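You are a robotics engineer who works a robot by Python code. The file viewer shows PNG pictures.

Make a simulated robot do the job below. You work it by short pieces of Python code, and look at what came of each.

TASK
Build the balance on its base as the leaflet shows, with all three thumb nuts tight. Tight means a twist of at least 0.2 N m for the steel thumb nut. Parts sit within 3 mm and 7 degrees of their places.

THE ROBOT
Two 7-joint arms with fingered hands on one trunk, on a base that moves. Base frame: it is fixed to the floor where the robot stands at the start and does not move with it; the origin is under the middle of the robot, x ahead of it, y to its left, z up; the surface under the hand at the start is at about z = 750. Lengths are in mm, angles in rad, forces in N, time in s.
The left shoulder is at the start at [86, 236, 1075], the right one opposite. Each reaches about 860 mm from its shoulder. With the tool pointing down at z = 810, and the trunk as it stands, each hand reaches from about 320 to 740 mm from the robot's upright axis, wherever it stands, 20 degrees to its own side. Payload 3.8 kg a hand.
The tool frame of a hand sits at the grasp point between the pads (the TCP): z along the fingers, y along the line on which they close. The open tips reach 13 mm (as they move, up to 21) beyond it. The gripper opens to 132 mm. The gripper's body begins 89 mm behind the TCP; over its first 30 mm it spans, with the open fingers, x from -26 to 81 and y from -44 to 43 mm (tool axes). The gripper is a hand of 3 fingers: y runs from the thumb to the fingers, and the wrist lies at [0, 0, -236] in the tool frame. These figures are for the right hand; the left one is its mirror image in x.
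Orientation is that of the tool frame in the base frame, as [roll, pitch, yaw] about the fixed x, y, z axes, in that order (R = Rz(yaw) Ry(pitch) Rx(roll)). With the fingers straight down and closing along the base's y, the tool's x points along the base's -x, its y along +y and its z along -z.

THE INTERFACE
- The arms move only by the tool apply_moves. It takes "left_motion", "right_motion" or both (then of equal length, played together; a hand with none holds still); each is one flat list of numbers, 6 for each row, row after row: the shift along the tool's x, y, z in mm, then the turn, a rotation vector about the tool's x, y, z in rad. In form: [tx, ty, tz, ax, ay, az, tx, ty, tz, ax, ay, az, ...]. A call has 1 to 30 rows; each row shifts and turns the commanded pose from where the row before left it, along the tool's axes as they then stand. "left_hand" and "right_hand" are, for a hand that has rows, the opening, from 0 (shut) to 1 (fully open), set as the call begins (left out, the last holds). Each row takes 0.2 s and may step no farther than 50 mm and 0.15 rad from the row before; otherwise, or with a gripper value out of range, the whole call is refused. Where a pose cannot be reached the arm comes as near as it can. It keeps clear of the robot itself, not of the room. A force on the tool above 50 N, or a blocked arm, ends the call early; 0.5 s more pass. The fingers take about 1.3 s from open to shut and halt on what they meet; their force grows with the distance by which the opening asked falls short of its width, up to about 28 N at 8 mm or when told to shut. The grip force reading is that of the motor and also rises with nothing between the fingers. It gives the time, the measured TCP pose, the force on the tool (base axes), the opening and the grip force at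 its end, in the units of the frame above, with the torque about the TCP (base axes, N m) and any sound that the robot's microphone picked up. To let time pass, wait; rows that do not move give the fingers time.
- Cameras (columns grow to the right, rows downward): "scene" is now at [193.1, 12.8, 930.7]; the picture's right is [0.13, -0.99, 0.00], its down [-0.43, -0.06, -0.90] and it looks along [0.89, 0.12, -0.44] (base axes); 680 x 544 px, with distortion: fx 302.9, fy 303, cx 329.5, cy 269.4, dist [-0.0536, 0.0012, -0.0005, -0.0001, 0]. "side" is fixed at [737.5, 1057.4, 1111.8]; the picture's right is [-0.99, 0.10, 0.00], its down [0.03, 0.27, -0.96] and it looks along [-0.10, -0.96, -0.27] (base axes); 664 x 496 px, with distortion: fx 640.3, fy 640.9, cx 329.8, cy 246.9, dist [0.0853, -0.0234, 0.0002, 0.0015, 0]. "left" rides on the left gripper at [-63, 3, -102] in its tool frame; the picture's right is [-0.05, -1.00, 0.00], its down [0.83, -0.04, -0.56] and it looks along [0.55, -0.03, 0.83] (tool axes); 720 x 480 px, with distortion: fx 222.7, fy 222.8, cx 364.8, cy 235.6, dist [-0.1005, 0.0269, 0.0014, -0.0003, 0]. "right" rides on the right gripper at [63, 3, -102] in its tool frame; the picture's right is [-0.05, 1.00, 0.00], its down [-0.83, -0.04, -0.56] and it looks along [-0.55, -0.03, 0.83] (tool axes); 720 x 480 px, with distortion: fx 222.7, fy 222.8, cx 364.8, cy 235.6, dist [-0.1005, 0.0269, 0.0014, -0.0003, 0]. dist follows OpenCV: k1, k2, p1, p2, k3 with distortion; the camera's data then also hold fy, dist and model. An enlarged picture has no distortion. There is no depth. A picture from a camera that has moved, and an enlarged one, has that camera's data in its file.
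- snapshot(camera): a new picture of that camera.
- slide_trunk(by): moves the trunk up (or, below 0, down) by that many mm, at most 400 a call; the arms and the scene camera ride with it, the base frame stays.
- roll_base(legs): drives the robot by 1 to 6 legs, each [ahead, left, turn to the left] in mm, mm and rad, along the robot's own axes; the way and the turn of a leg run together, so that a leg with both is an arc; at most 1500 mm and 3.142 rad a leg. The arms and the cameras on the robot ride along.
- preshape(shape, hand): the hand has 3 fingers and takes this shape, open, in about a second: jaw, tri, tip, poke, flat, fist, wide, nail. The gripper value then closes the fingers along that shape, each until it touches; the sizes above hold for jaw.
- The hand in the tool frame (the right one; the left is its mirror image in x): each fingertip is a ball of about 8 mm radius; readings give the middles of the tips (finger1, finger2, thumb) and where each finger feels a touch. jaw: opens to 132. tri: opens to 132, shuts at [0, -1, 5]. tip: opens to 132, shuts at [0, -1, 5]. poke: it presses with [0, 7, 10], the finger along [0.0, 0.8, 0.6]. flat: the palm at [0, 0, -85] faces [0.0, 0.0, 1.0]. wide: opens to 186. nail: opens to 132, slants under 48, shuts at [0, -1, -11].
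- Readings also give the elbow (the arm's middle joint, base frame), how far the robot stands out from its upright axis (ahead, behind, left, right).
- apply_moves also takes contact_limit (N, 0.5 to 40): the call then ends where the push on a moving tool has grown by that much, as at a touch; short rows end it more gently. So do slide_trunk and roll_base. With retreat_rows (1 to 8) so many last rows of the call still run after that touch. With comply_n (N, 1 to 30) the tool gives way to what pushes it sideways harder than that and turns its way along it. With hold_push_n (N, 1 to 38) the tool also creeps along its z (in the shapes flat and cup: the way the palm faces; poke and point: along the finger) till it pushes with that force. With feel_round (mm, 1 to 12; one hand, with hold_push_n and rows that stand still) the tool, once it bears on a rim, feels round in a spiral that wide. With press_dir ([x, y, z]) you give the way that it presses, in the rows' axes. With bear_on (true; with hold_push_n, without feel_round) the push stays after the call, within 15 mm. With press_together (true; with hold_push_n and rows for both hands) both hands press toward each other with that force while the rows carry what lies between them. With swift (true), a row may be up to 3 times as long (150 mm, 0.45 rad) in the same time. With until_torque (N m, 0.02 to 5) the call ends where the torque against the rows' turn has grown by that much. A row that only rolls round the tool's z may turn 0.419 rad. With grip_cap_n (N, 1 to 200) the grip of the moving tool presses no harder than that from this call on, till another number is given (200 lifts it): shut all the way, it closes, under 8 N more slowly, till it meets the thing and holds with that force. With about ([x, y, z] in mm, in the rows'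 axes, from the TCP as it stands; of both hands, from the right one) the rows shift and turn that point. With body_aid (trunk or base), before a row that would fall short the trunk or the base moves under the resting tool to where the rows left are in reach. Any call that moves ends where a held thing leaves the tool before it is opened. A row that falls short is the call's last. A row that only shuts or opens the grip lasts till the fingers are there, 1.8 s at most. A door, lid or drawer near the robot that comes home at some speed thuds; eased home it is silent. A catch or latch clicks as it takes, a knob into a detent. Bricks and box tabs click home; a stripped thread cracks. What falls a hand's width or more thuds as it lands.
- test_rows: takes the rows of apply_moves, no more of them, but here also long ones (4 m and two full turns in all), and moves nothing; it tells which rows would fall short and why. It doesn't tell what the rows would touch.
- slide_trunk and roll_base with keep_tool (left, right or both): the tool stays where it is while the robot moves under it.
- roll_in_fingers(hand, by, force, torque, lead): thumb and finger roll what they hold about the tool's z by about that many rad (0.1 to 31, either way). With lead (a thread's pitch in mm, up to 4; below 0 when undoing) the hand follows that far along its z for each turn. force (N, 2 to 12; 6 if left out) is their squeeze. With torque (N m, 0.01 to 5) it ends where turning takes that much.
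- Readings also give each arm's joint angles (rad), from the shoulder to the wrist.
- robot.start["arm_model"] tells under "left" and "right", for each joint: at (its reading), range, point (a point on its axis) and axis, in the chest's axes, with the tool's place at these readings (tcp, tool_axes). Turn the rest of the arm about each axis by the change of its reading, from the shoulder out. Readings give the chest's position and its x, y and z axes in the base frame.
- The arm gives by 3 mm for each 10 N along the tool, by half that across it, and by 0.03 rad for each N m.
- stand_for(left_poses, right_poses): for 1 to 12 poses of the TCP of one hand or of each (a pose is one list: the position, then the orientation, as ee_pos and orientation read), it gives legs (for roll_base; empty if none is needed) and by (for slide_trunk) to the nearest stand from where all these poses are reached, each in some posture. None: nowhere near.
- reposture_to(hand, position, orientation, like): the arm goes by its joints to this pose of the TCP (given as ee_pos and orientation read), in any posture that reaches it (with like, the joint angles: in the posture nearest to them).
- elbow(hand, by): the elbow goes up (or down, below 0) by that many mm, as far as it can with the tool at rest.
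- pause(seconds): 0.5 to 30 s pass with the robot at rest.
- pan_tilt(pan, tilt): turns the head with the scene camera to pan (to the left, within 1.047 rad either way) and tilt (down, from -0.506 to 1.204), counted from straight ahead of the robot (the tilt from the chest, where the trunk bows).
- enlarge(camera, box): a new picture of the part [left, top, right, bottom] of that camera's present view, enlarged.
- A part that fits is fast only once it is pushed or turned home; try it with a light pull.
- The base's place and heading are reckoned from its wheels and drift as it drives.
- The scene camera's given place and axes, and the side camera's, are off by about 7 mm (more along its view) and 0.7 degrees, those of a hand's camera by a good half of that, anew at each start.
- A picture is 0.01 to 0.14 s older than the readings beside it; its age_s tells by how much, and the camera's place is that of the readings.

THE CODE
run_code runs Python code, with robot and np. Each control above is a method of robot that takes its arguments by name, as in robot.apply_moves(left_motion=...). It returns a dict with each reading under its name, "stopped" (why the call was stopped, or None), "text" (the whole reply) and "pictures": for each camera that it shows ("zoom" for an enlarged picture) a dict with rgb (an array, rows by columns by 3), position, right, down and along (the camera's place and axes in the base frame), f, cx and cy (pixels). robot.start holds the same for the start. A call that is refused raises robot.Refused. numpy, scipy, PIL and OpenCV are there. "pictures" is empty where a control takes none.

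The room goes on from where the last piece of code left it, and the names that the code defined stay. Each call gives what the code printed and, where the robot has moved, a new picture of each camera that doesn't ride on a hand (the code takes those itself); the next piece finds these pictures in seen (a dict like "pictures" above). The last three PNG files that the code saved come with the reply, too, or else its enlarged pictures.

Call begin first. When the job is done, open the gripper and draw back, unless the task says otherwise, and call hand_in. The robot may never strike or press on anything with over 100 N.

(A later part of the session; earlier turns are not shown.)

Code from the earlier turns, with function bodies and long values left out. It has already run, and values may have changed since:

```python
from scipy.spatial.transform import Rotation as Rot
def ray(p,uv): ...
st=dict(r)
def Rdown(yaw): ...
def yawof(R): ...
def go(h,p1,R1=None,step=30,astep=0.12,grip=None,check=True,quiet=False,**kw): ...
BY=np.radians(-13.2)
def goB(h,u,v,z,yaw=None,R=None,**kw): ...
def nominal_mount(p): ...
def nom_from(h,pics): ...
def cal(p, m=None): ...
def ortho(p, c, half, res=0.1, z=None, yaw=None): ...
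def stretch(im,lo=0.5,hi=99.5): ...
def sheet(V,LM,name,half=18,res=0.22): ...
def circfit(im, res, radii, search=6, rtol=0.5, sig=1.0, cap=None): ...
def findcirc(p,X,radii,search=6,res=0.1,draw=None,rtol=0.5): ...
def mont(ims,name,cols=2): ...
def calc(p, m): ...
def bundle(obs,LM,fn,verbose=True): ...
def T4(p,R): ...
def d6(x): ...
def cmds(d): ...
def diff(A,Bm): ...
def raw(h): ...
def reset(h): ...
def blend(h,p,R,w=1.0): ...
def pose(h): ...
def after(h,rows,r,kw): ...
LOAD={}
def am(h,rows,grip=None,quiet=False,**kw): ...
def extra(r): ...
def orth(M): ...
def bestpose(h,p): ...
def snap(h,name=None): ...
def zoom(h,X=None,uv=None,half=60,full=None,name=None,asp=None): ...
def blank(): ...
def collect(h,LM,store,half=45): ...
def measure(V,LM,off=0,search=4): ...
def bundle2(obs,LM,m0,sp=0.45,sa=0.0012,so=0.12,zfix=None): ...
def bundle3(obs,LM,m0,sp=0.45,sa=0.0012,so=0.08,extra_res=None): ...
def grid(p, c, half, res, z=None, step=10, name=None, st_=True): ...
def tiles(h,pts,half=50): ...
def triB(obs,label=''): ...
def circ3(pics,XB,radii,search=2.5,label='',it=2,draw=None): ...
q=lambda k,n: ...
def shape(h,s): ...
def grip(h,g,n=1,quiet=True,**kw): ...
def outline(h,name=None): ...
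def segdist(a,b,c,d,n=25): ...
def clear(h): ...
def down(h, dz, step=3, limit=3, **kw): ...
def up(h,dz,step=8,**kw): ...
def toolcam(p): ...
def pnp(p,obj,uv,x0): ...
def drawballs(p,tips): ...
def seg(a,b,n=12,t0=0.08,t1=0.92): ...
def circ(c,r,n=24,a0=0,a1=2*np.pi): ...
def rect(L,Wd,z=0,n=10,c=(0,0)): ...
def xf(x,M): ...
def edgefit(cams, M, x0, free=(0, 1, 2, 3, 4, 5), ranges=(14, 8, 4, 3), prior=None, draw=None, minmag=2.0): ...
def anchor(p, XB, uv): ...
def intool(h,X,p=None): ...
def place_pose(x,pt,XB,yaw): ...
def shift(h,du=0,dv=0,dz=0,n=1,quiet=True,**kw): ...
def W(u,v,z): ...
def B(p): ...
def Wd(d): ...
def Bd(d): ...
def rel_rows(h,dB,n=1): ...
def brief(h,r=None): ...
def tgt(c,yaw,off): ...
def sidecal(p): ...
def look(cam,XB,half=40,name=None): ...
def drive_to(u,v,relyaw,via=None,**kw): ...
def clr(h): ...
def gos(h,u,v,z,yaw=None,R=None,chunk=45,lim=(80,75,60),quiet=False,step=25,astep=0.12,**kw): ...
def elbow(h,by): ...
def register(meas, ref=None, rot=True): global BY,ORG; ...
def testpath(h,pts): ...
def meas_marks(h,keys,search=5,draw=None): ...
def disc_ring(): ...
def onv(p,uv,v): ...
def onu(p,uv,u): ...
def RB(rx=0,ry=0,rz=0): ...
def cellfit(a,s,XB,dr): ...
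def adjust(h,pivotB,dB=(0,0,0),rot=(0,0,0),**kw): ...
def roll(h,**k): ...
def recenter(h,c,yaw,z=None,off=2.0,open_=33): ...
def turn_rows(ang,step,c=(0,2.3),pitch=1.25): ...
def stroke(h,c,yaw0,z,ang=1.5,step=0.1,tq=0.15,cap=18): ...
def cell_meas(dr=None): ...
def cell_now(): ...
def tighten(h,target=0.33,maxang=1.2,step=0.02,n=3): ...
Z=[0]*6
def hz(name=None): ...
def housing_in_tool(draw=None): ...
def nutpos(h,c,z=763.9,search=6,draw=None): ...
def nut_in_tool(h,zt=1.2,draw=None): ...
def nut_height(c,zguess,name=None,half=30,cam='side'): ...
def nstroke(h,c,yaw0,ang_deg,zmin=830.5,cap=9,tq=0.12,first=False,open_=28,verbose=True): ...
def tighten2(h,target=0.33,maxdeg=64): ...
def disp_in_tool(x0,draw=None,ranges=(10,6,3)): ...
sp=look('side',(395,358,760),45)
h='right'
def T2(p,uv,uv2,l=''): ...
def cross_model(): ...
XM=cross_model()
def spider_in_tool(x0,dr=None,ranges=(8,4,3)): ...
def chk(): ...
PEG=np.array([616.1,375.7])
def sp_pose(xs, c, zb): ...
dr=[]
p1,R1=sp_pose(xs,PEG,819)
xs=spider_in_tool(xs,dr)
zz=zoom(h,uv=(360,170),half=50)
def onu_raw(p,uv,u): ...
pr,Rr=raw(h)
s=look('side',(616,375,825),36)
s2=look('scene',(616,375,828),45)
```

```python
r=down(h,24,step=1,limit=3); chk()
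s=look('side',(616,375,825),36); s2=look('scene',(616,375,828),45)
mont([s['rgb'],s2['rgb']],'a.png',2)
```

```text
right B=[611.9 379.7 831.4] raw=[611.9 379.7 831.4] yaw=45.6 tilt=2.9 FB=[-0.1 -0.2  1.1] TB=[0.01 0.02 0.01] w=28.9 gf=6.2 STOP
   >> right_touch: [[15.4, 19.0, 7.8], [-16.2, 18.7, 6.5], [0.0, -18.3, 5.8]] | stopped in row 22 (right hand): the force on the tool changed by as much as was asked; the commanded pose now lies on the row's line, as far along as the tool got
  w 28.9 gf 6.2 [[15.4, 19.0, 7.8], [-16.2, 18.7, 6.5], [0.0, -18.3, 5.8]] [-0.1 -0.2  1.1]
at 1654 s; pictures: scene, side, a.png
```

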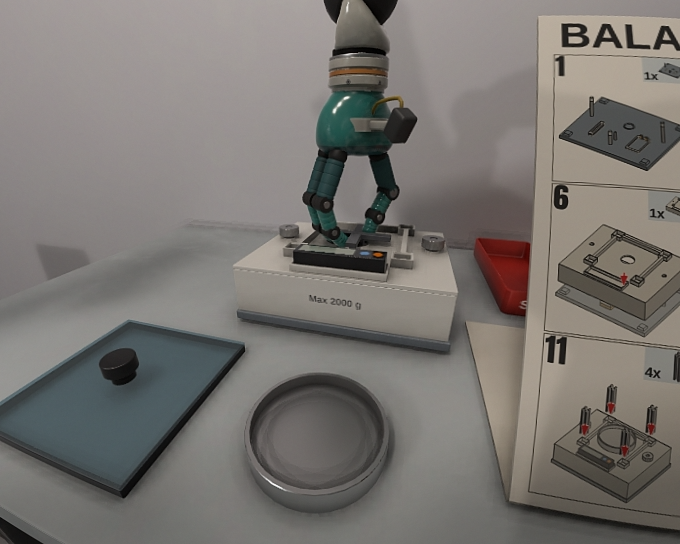

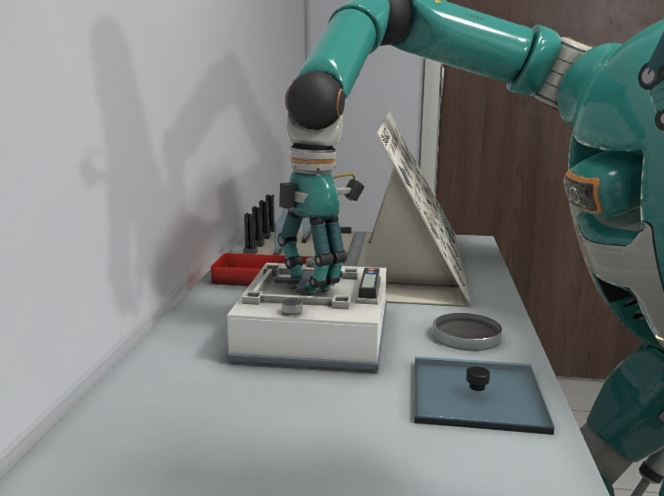

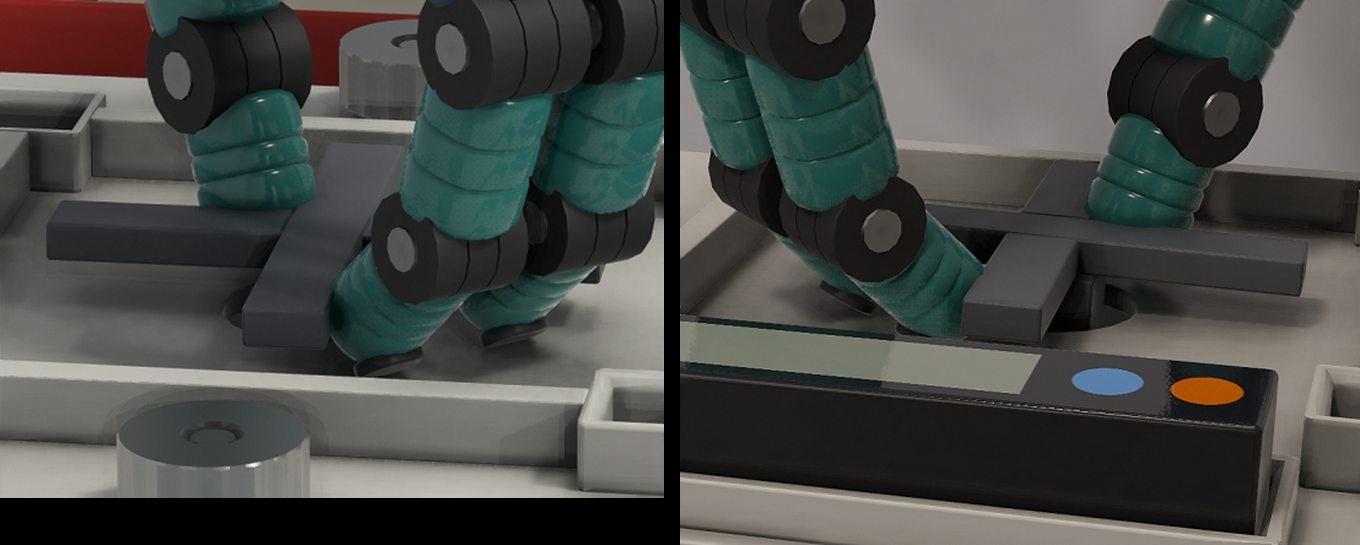

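```python
r=shift(h,0,0,0.6)
r=grip(h,43/132,n=4); reset(h); extra(r)
r=up(h,22,step=3)
r=goB(h,616,375.7,862,0,step=5,astep=0.08)
def spider_world(zg,dr=None):
    s=look('side',(616,375,825),40); zz=zoom(h,X=W(616,375.7,zg),half=110)
    Rw=Rdown(BY); x0=np.r_[W(616,375.7,zg),Rot.from_matrix(Rw).as_rotvec()]
    x=edgefit([cal(zz),s],XM,x0,ranges=(12,6,3),draw=dr)
    print('spider',B(x[:3]).round(2), np.degrees(Rot.from_matrix(Rw.T@Rot.from_rotvec(x[3:]).as_matrix()).as_rotvec()).round(1)); return x
dr=[]; x=spider_world(829.5,dr); mont(dr,'a.png',2)
```

```text
>> left_mean force: [0.02, 0.01, 0.01] | right_mean force: [-0.41, 0.6, -0.35]
right B=[612.5 377.8 854.2] raw=[612.8 377.  854.5] yaw=45.6 tilt=3.0 FB=[ 0.6 -0.1 -0.4] TB=[-0.01  0.01 -0.01] w=41.5 gf=0.0
right B=[615.9 375.8 861.7] raw=[615.7 375.9 861. ] yaw=-0.1 tilt=0.1 FB=[ 0.6 -0.2 -0.3] TB=[-0.01  0.03  0.01] w=41.5 gf=0.1
edgefit [682.87 225.42 830.92] [ 19.17 178.72   3.73] med res 0.56 px n 125
spider [613.67 376.1  830.92] [-2.4  0.1 -1.1]
at 1660 s; pictures: scene, side, a.png
```

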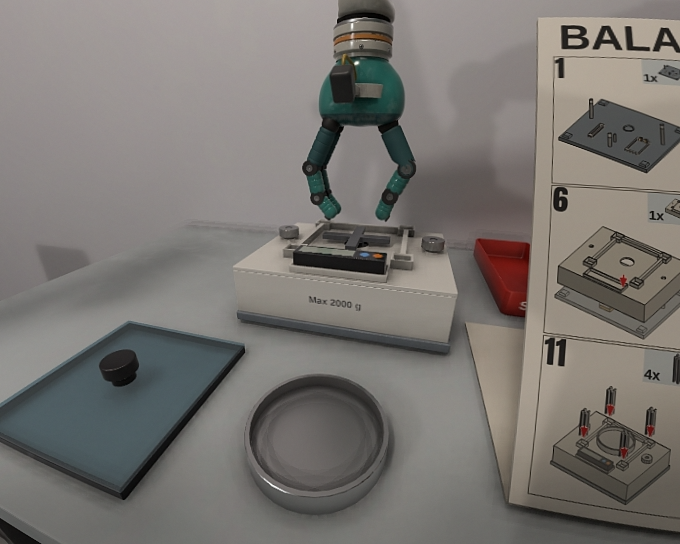

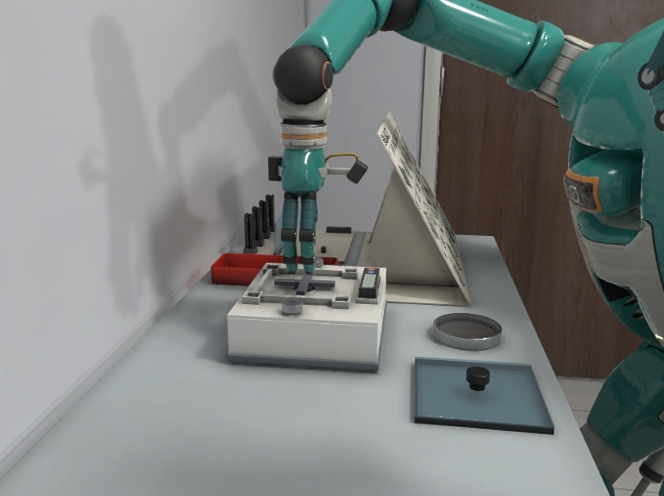

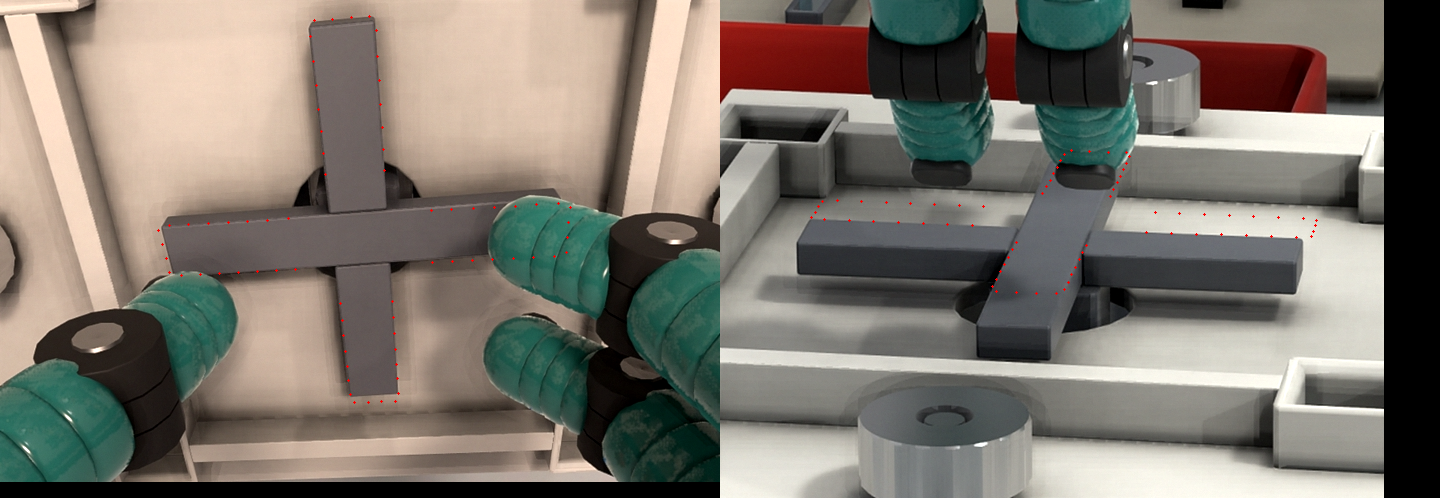

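```python
x=spider_world(826.8)
r=grip(h,3/132,n=4,grip_cap_n=5)
t=tgt((616,375.7),0,(0,5)); r=goB(h,t[0],t[1],848,0,step=4,quiet=True)
r=down(h,10,step=1,limit=3)
r=am(h,[Z]*7,hold_push_n=8)
r=up(h,12,step=2); r=grip(h,60/132,n=2,grip_cap_n=200); r=goB(h,630,375.7,870,0,step=6)
dr=[]; x=spider_world(826.6,dr); s2=look('scene',(616,375,824),45); mont(dr+[s2['rgb']],'a.png',2)
```

```text
edgefit [684.15 224.97 826.86] [ 19.53 179.19  -0.19] med res 0.77 px n 124
spider [615.02 375.96 826.86] [ 0.2  0.2 -0.9]
right B=[616.2 369.4 839.9] raw=[616.2 369.4 839.9] yaw=-0.1 tilt=0.3 FB=[-0.3  0.8  0. ] TB=[-0.01 -0.   -0.02] w=3.4 gf=0.1 STOP
   >> stopped in row 10 (right hand): the force on the tool changed by as much as was asked; the commanded pose now lies on the row's line, as far along as the tool got
right B=[616.4 368.9 839.8] raw=[616.4 368.9 839.8] yaw=-0.1 tilt=0.4 FB=[-0.5 -2.4  9.3] TB=[-0.1   0.01  0.  ] w=2.7 gf=0.1
   >> left_mean force: [0.03, 0.32, -0.12] | right_mean force: [-0.84, -1.01, 7.83] | right_touch: [-, -, [1.1, -11.6, 15.0]]
right B=[615.8 369.8 850.5] raw=[615.2 370.6 849.2] yaw=-0.0 tilt=0.1 FB=[ 0.9  0.1 -0.7] TB=[-0.02 -0.01  0.02] w=2.9 gf=0.1
right B=[630.1 376.2 869.7] raw=[630.3 377.1 869.1] yaw=-0.0 tilt=0.1 FB=[0.7 0.4 0.9] TB=[-0.04  0.    0.01] w=59.8 gf=0.1
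edgefit [685.   224.66 826.94] [ 19.09 178.89  -0.61] med res 0.65 px n 144
spider [615.92 375.86 826.94] [ 0.4 -0.1 -1.1]
at 1672 s; pictures: scene, side, a.png
```

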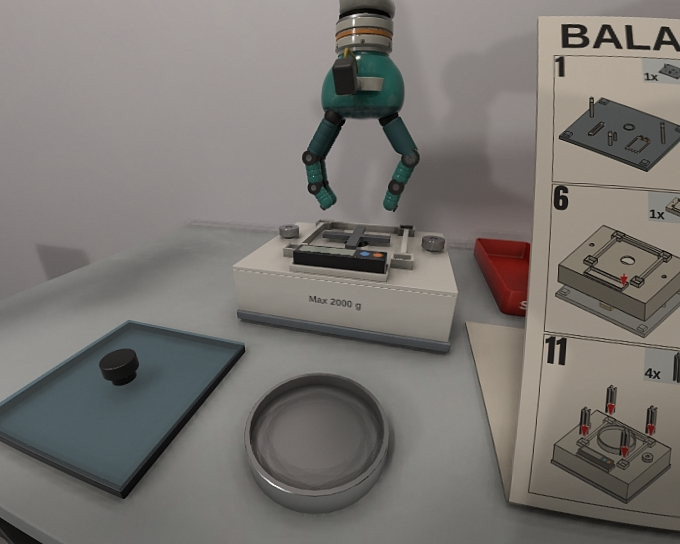

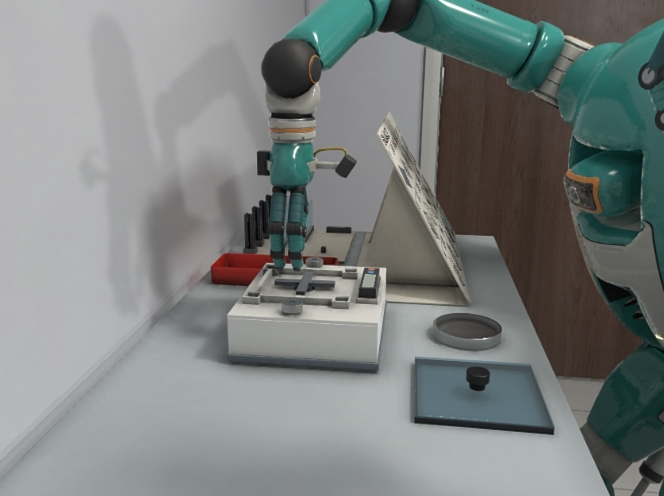

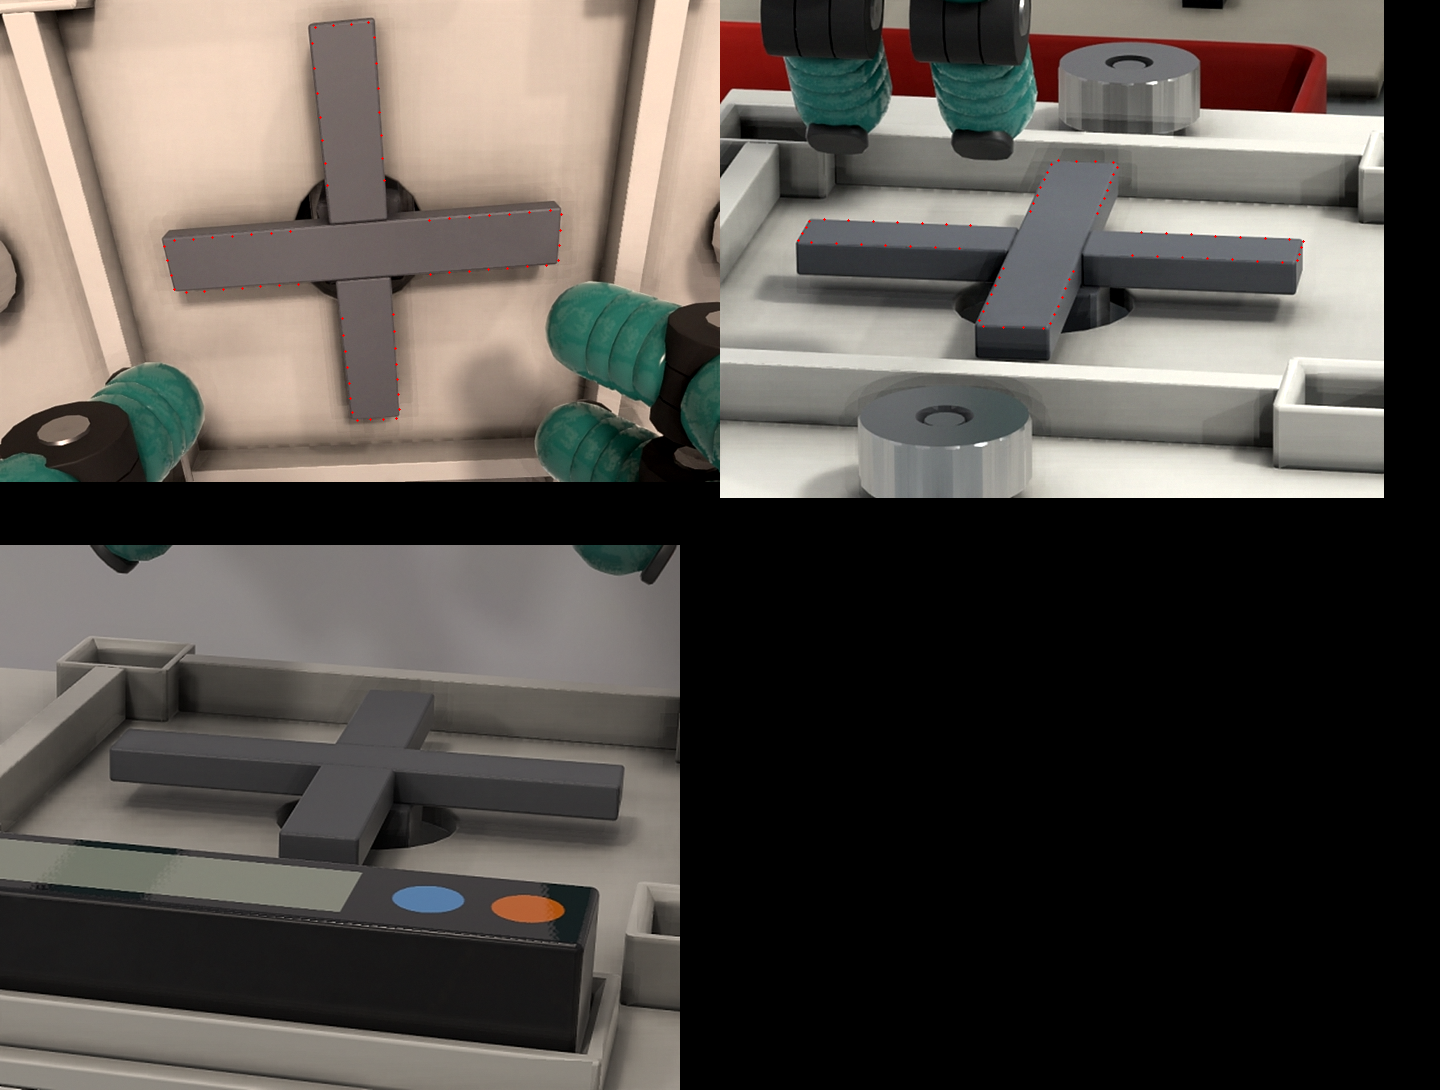

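```python
r=grip(h,3/132,n=4,grip_cap_n=5)
t=tgt((616,375.8),0,(0,-9)); r=goB(h,t[0],t[1],847,0,step=5,quiet=True)
r=down(h,9,step=1,limit=3)
r=am(h,[Z]*7,hold_push_n=8)
r=up(h,14,step=3); r=grip(h,60/132,n=2,grip_cap_n=200); r=goB(h,630,375.7,880,0,step=6)
x=spider_world(826.6); blank()
for yaw in (0,90,45):
    print('right',yaw); testpath('right',[(480,370,880,yaw),(391.6,358,860,yaw),(391.6,358,766,yaw)])
for yaw in (0,90,45):
    print('left',yaw); testpath('left',[(400,560,950,30),(391.6,358,880,yaw),(391.6,358,766,yaw),(391.6,358,880,yaw),(616,375,870,yaw),(616,375,840,yaw)])
```

```text
right B=[614.7 385.4 841.5] raw=[614.7 385.4 841.5] yaw=0.1 tilt=0.3 FB=[0.6 0.  0.3] TB=[-0.05 -0.01  0.02] w=2.8 gf=0.0 STOP
   >> right_touch: [-, -, [-1.5, -11.8, 15.0]] | stopped in row 7 (right hand): the force on the tool changed by as much as was asked; the commanded pose now lies on the row's line, as far along as the tool got
right B=[614.8 385.5 841.9] raw=[614.8 385.5 841.9] yaw=-0.1 tilt=0.2 FB=[ 0.2 -1.3  8.2] TB=[-0.12  0.   -0.03] w=1.5 gf=0.0
   >> left_mean force: [0.02, 0.13, -0.25] | right_mean force: [-0.93, -1.46, 7.91] | right_touch: [-, -, [-1.0, -12.1, 15.2]]
  (pose filter reset: off by 5.0 mm 0.006 rad)
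right B=[615.3 386.6 851. ] raw=[615.3 386.6 851. ] yaw=-0.1 tilt=0.2 FB=[-0.1  0.4 -0.4] TB=[0.01 0.01 0.01] w=3.8 gf=0.1
right B=[630.  375.  879.9] raw=[630.1 374.2 879.7] yaw=0.0 tilt=0.3 FB=[ 0.8  0.3 -0.7] TB=[-0.01 -0.02  0.  ] w=59.6 gf=0.0
edgefit [685.06 225.52 827.25] [ 19.13 178.81  -0.55] med res 0.51 px n 144
spider [615.78 376.71 827.25] [ 0.3 -0.2 -1.1]
right 0
every row is in reach
right 90
every row is in reach
right 45
every row is in reach
left 0
left hand would fall short: row 8, 9 (row 8: the arm would meet the other arm; short by 68.0 mm and 0.0 rad; the last pose is in reach with the trunk moved by 100.0 mm; with body_aid the robot looks for a place from which the rows are in reach)
left 90
left hand would fall short: row 8, 9 (row 8: the arm would meet the other arm; short by 67.0 mm and 0.0 rad; the last pose is in reach with the trunk moved by 100.0 mm; with body_aid the robot looks for a place from which the rows are in reach)
left 45
left hand would fall short: row 8, 9 (row 8: the arm would meet the other arm; short by 68.0 mm and 0.0 rad; the last pose is in reach with the trunk moved by 100.0 mm; with body_aid the robot looks for a place from which the rows are in reach)
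at 1684 s; pictures: scene, side, a.png
```

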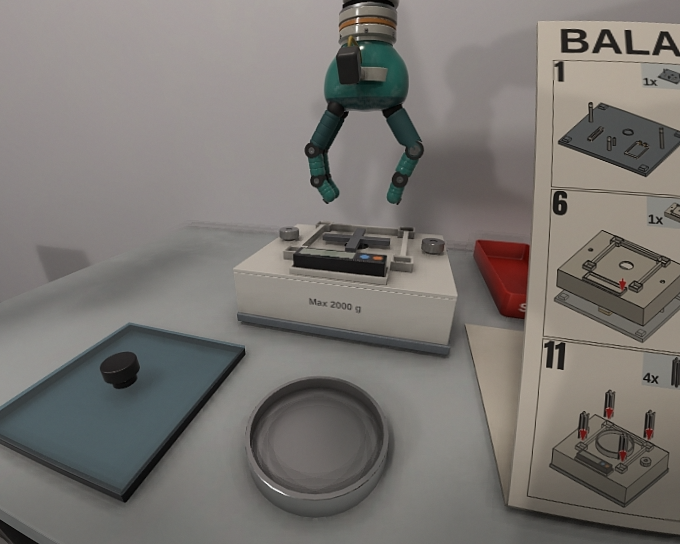

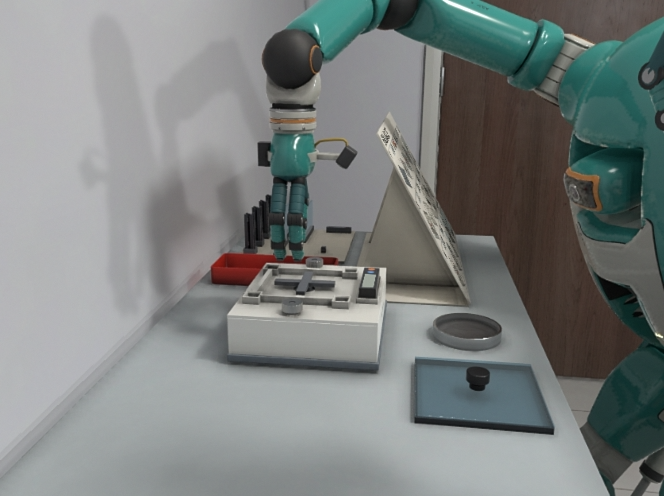

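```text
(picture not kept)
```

```python
r=shape(h,'jaw'); r=grip(h,106/132,n=2,grip_cap_n=200)
r=gos(h,600,380,900,90,quiet=True)
r=gos(h,391.6,362,880,90)
r=gos(h,391.6,358,800,90)
PM_=np.vstack([circ((0,0,0),46.0,48),circ((0,0,0),43.1,40)])
zz=zoom(h,uv=(365,190),half=150); dr=[]
xp=edgefit([toolcam(zz)],PM_,[0,0,33.5,0,0,0],free=(0,1,2),ranges=(8,4,2),draw=dr)
s=look('side',(391.6,358,775),60)
p,R=zz['tcp']; print(B(p+R@xp[:3]))
print('rim by side',onv(sp,(1060-664,311),404),onv(sp,(1060-664,397),404))
mont([dr[0],s['rgb']],'a.png',2)
```

```text
right B=[391.7 362.1 879.9] raw=[392.9 362.8 879. ] yaw=90.0 tilt=0.2 FB=[ 0.4 -0.2 -1. ] TB=[ 0.04 -0.    0.03] w=104.8 gf=0.0
   min clearance [178. 146. 134.] now [206. 174. 183.] elbow [ 508.  115. 1239.]
right B=[391.6 358.1 799.9] raw=[392.  359.9 798.5] yaw=90.0 tilt=0.4 FB=[-0.7  0.3  0.2] TB=[ 0.04 -0.02  0.01] w=104.8 gf=0.2
   min clearance [170. 121. 182.] now [170. 121. 182.] elbow [ 519.  139. 1195.]
edgefit [ 1.52 -0.9  33.56] [0. 0. 0.] med res 0.06 px n 88
[392.276 357.941 765.755]
rim by side [387.34  404.    767.911] [386.286 404.    751.473]
at 1698 s; pictures: scene, side, a.png
```

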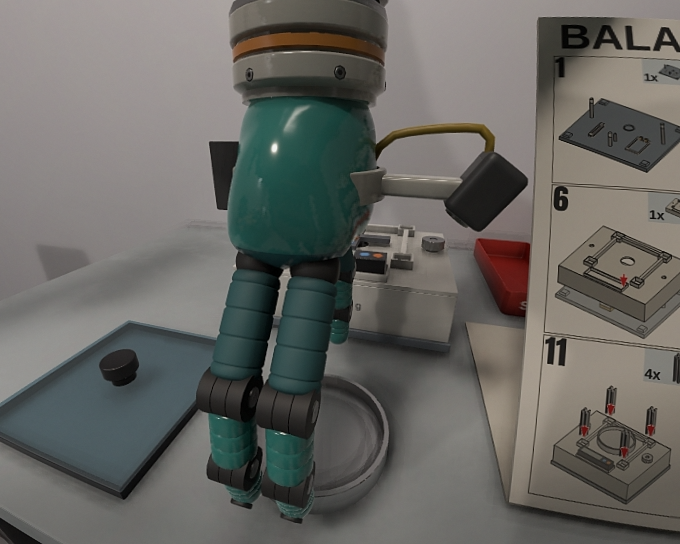

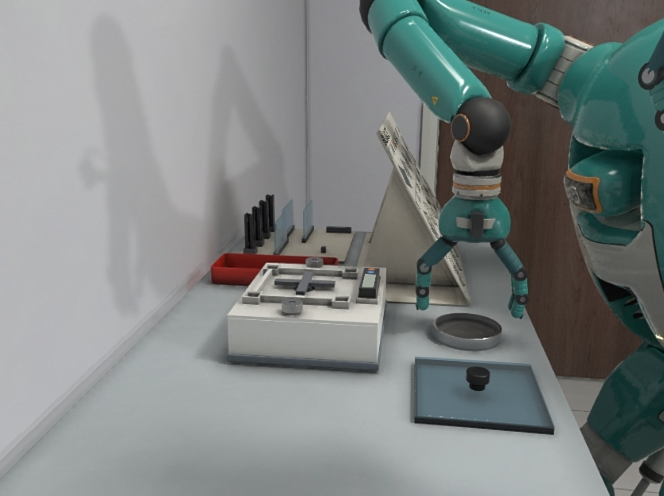

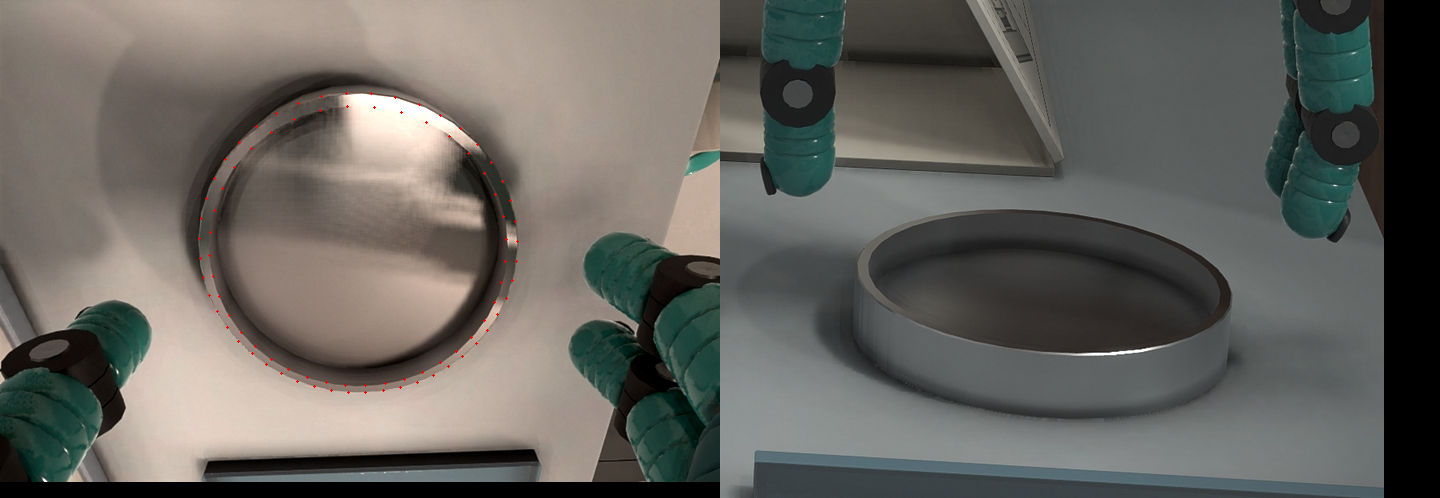

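```python
r=am(h,[[xp[0]-0.4,xp[1]-0.2,0,0,0,0]],quiet=True)
r=down(h,32.7,step=3,limit=3)
r=grip(h,85/132,n=6); chk(); print(st['right_fingertips'])
r=up(h,7,step=2)
def pan_in_tool(x0,dr=None,free=(0,1,2,3,4)):
    zz=zoom(h,uv=(365,210),half=180)
    return edgefit([toolcam(zz)],PM_,x0,free=free,ranges=(8,4,2),draw=dr)
dr=[]; xp=pan_in_tool([0,0,0,0,0,0],dr)
for i in range(3):
    r=am(h,rel_rows(h,(-6,-14,3),1)+rel_rows(h,(6,14,-3),1)+[Z]*3+rel_rows(h,(10,0,0),1)+rel_rows(h,(-10,0,0),1)+[Z]*10,quiet=True); chk(); xp=pan_in_tool(xp,dr)
s=look('side',(391.6,358,770),60); s2=look('scene',(391.6,358,770),110)
mont([dr[-1],s['rgb'],s2['rgb']],'a.png',2)
```

```text
right B=[392.7 357.2 767.1] raw=[392.2 358.3 766.8] yaw=90.0 tilt=0.4 FB=[0.7 0.7 0.1] TB=[-0.02  0.03  0.01] w=104.8 gf=0.1
  w 84.7 gf 1.0 [[11.3, 43.2, 5.6], [-10.1, 43.0, 4.0], [0.5, -46.2, 4.4]] [-0.4 -0.1  0.1]
[[11.6, 49.9, 5.5], [-11.5, 50.0, 5.1], [-0.5, -54.4, 4.2]]
right B=[392.6 357.1 774.1] raw=[392.  356.3 773.8] yaw=90.0 tilt=0.4 FB=[-0.6 -1.1 -1.2] TB=[ 0.02  0.   -0.01] w=85.1 gf=0.5
   >> right_touch: [[11.6, 42.4, 4.6], [-10.5, 42.5, 4.8], [1.2, -46.8, 3.9]]
edgefit [-0.43 -1.12  0.  ] [0.13 0.91 0.  ] med res 0.25 px n 88
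  w 85.1 gf 0.7 [[11.0, 43.2, 5.5], [-9.3, 42.1, 5.9], [1.7, -46.4, 3.8]] [-0.3  0.4 -0.8]
edgefit [-0.41 -1.13  0.06] [0.1  1.08 0.  ] med res 0.16 px n 88
  w 85.1 gf 0.4 [[11.3, 43.1, 5.3], [-10.1, 42.7, 5.4], [0.9, -46.7, 3.6]] [-0.7 -0.4 -0.4]
edgefit [-0.45 -1.19  0.25] [0.04 0.99 0.  ] med res 0.11 px n 88
  w 85.1 gf 0.2 [[11.4, 42.5, 5.1], [-10.5, 42.7, 5.2], [1.6, -47.1, 3.3]] [ 0.5 -0.4 -0.8]
edgefit [-0.36 -1.13  0.13] [0.1  1.62 0.  ] med res 0.11 px n 88
at 1715 s; pictures: scene, side, a.png
```

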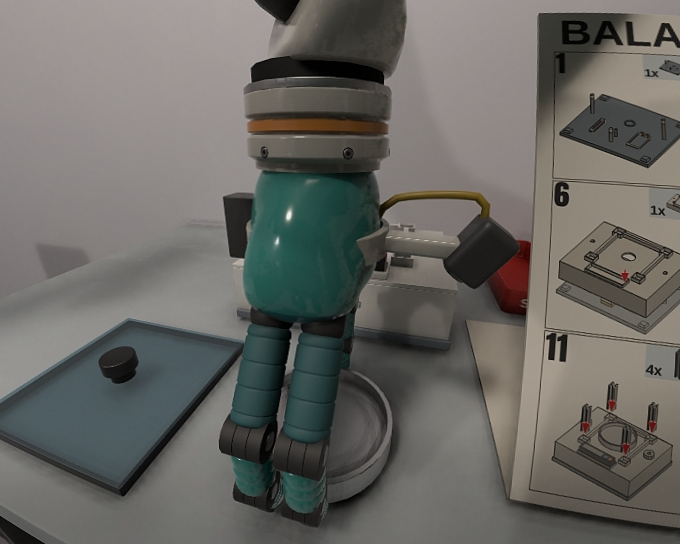

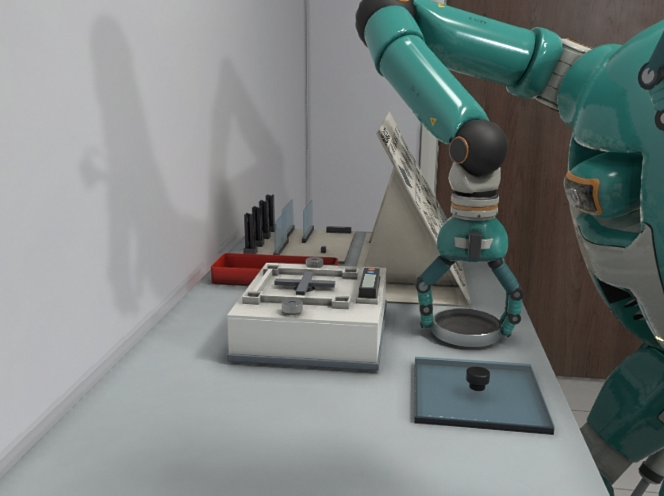

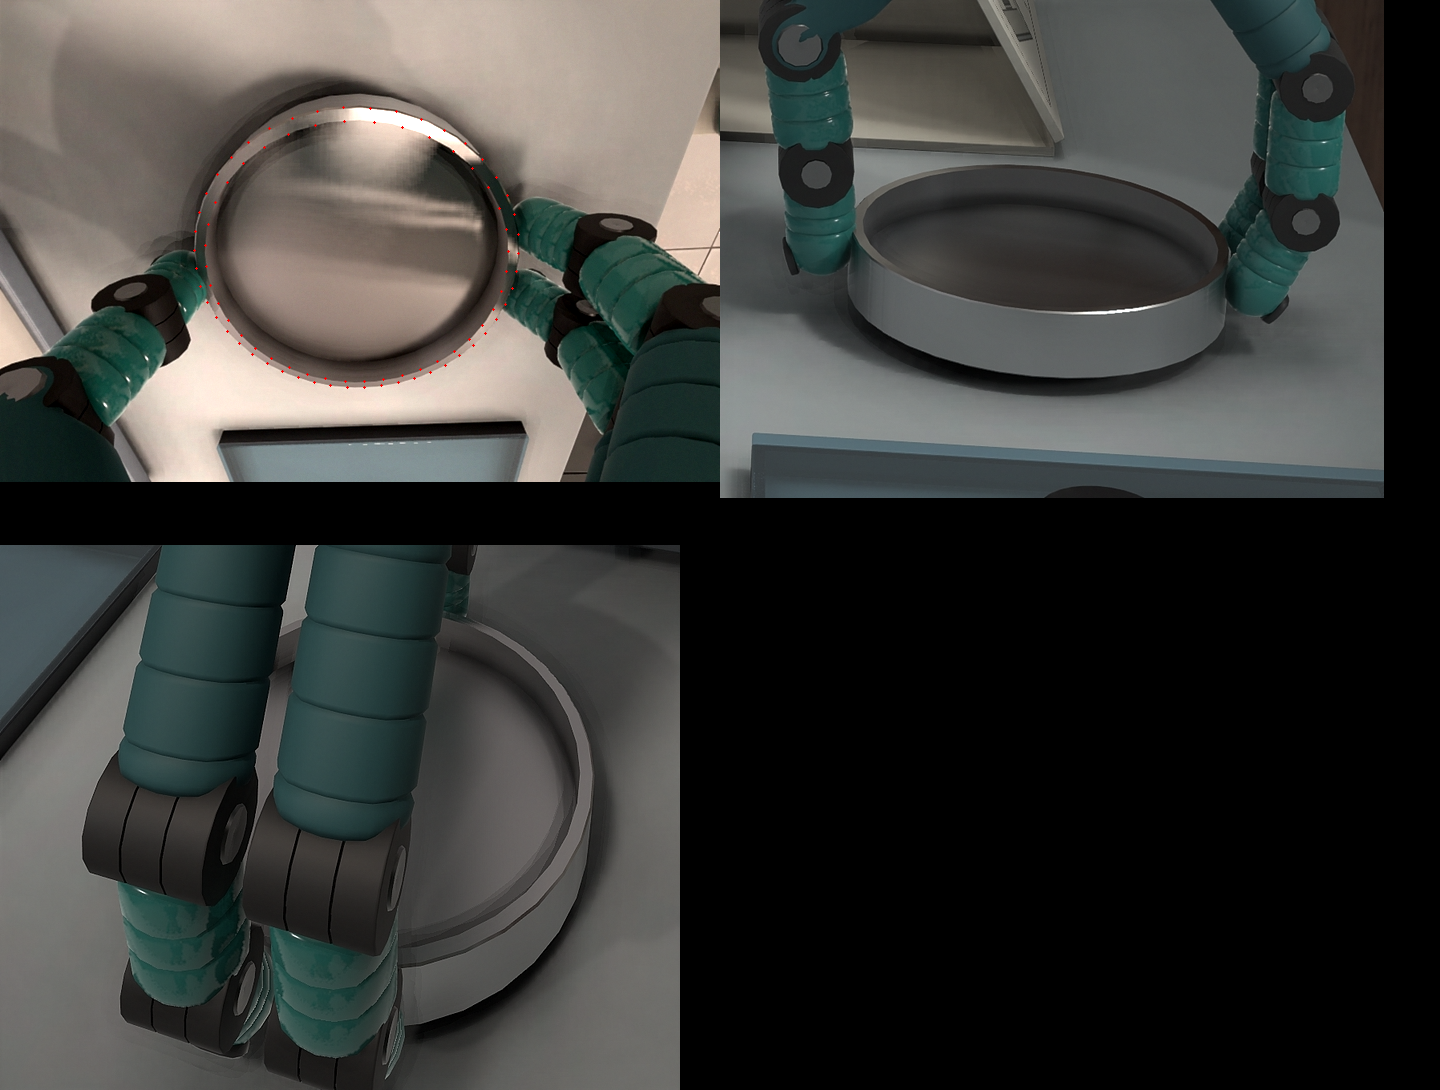

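```python
r=grip(h,80/132,n=6); chk(); print(st['right_fingertips'])
dr=[]; xp=pan_in_tool([0,-1,0,0,0,0],dr)
for i in range(2):
    r=am(h,rel_rows(h,(-6,-14,3),1)+rel_rows(h,(6,14,-3),1)+[Z]*3+rel_rows(h,(10,0,0),1)+rel_rows(h,(-10,0,0),1)+[Z]*10,quiet=True); chk(); xp=pan_in_tool(xp,dr)
s=look('side',(391.6,358,770),60)
mont([dr[-1],s['rgb']],'a.png',2)
```

```text
w 82.1 gf 7.4 [[11.0, 43.0, 5.1], [-9.8, 43.7, 4.7], [1.1, -47.0, 1.9]] [ 0.1 -0.1 -1.5]
[[12.4, 49.9, 5.8], [-12.3, 49.7, 4.6], [-0.5, -53.2, 4.2]]
edgefit [-0.27 -1.18  0.3 ] [-0.29  1.55  0.  ] med res 0.08 px n 85
  w 82.2 gf 7.2 [[10.6, 43.4, 4.8], [-9.7, 43.1, 5.3], [1.4, -46.7, 1.6]] [ 0.1  0.5 -0.7]
edgefit [-0.27 -1.21  0.33] [-0.32  1.53  0.  ] med res 0.05 px n 85
  w 82.2 gf 7.6 [[11.4, 43.0, 4.8], [-9.8, 42.7, 5.1], [0.5, -46.9, 2.0]] [ 0.1 -0.4 -0.9]
edgefit [-0.27 -1.19  0.34] [-0.29  1.52  0.  ] med res 0.07 px n 85
at 1723 s; pictures: scene, side, a.png
```

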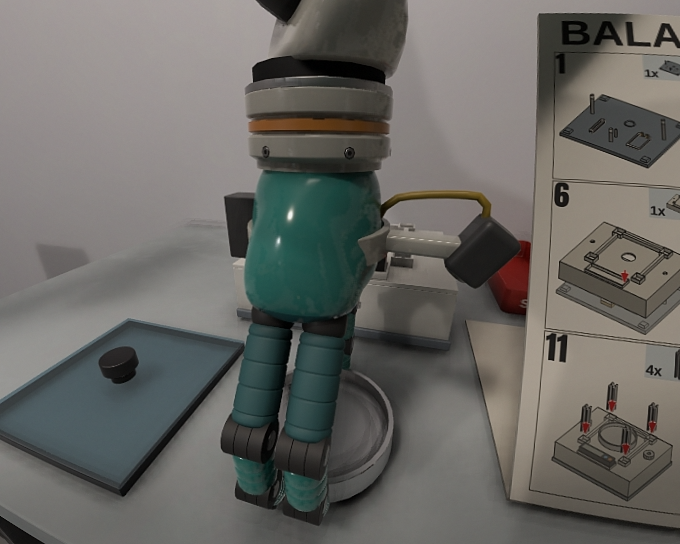

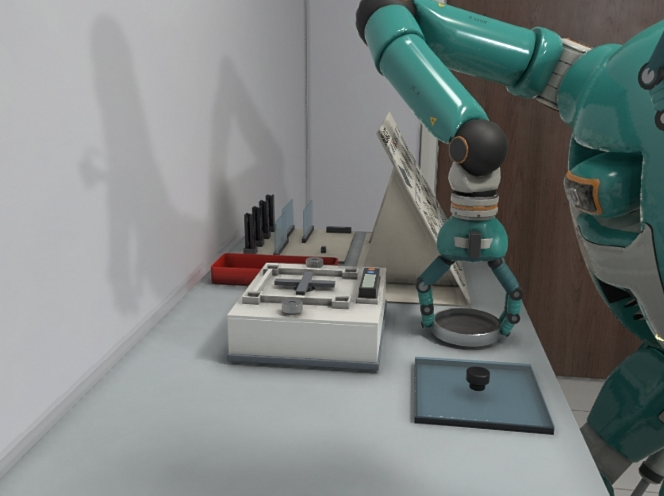

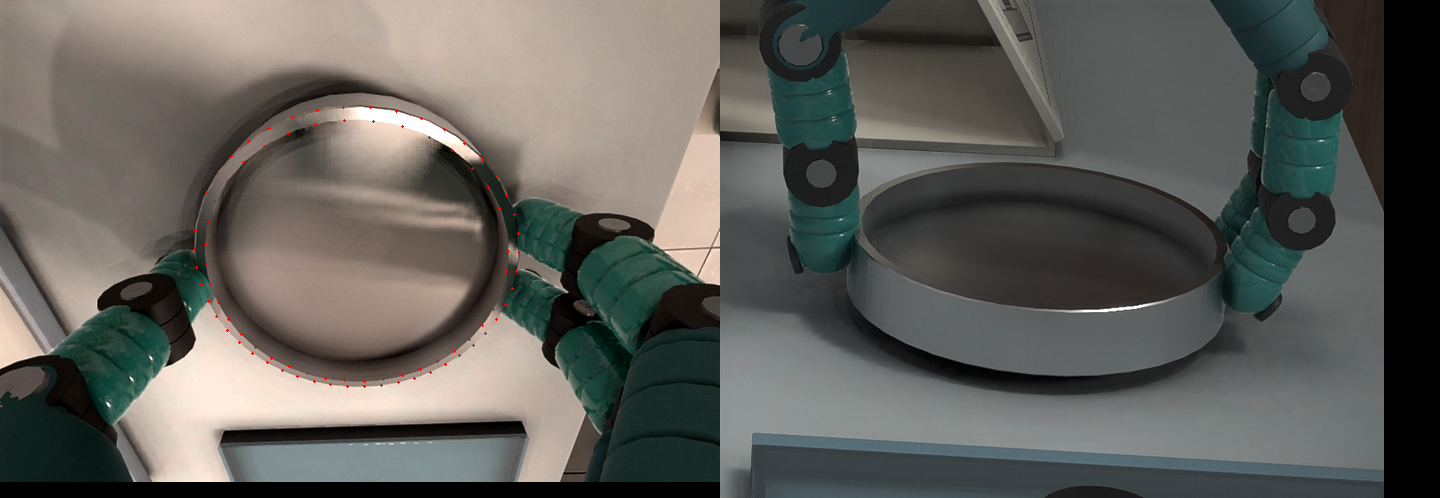

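```python
LOAD['right']=0.8
r=goB(h,420,365,864,90,step=8,quiet=True); chk()
r=gos(h,615,375,864,90,chunk=70,step=10); chk()
dr=[]; xp=pan_in_tool(xp,dr)
PC=np.array([616.1,375.8])
Rp=Rot.from_rotvec(xp[3:6]*np.array([1,0.7,0])).as_matrix(); R1=Rdown(BY+np.radians(90))@Rp.T
r=go(h,W(PC[0],PC[1],830+16.4)-R1@xp[:3],R1,step=3)
zz=zoom(h,uv=(365,210),half=230)
s=look('side',(616,375,835),60); s2=look('scene',(616,375,835),65)
g=grid(zz,(616,375,826),(80,80),0.3)
dr=[]
Rw=Rdown(BY); x=edgefit([s],PM_,np.r_[W(616,375.8,846.6),Rot.from_matrix(Rw).as_rotvec()],free=(0,2,3,4,5),ranges=(12,6,3),draw=dr); print(B(x[:3]),np.degrees(Bd(Rot.from_rotvec(x[3:]).as_matrix()[:,2])))
mont([zz['rgb'],g,dr[0],s2['rgb']],'a.png',2)
```

```text
w 82.2 gf 6.8 [[10.6, 43.1, 5.8], [-10.1, 43.1, 4.3], [0.8, -47.2, 1.5]] [ 0.4 -0.2 -0.4]
right B=[615.2 375.  863.9] raw=[617.  375.4 863.1] yaw=90.0 tilt=0.1 FB=[ 0.1  0.2 -1.7] TB=[0.02 0.01 0.01] w=82.2 gf=7.1
   min clearance [148. 121. 138.] now [148. 127. 163.] elbow [ 536.   97. 1174.]
  w 82.2 gf 7.1 [[10.9, 43.7, 4.2], [-9.6, 43.4, 4.5], [1.0, -46.9, 1.2]] [ 0.1  0.2 -1.7]
edgefit [-0.18 -1.16  0.41] [-0.17  1.52  0.  ] med res 0.41 px n 87
right B=[615.  375.6 846.8] raw=[616.1 375.1 846.9] yaw=90.0 tilt=1.0 FB=[-0.1  0.6 -0.7] TB=[-0.01  0.01 -0.03] w=82.2 gf=7.2
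   >> right_touch: [[10.6, 43.1, 4.9], [-9.6, 42.7, 5.3], [0.9, -47.0, 2.1]]
edgefit [686.97 224.58 847.98] [ 28.94 176.93  -1.74] med res 0.75 px n 88
[617.859 376.24  847.979] [  0.782  -1.057 -57.281]
at 1733 s; pictures: scene, side, a.png
```

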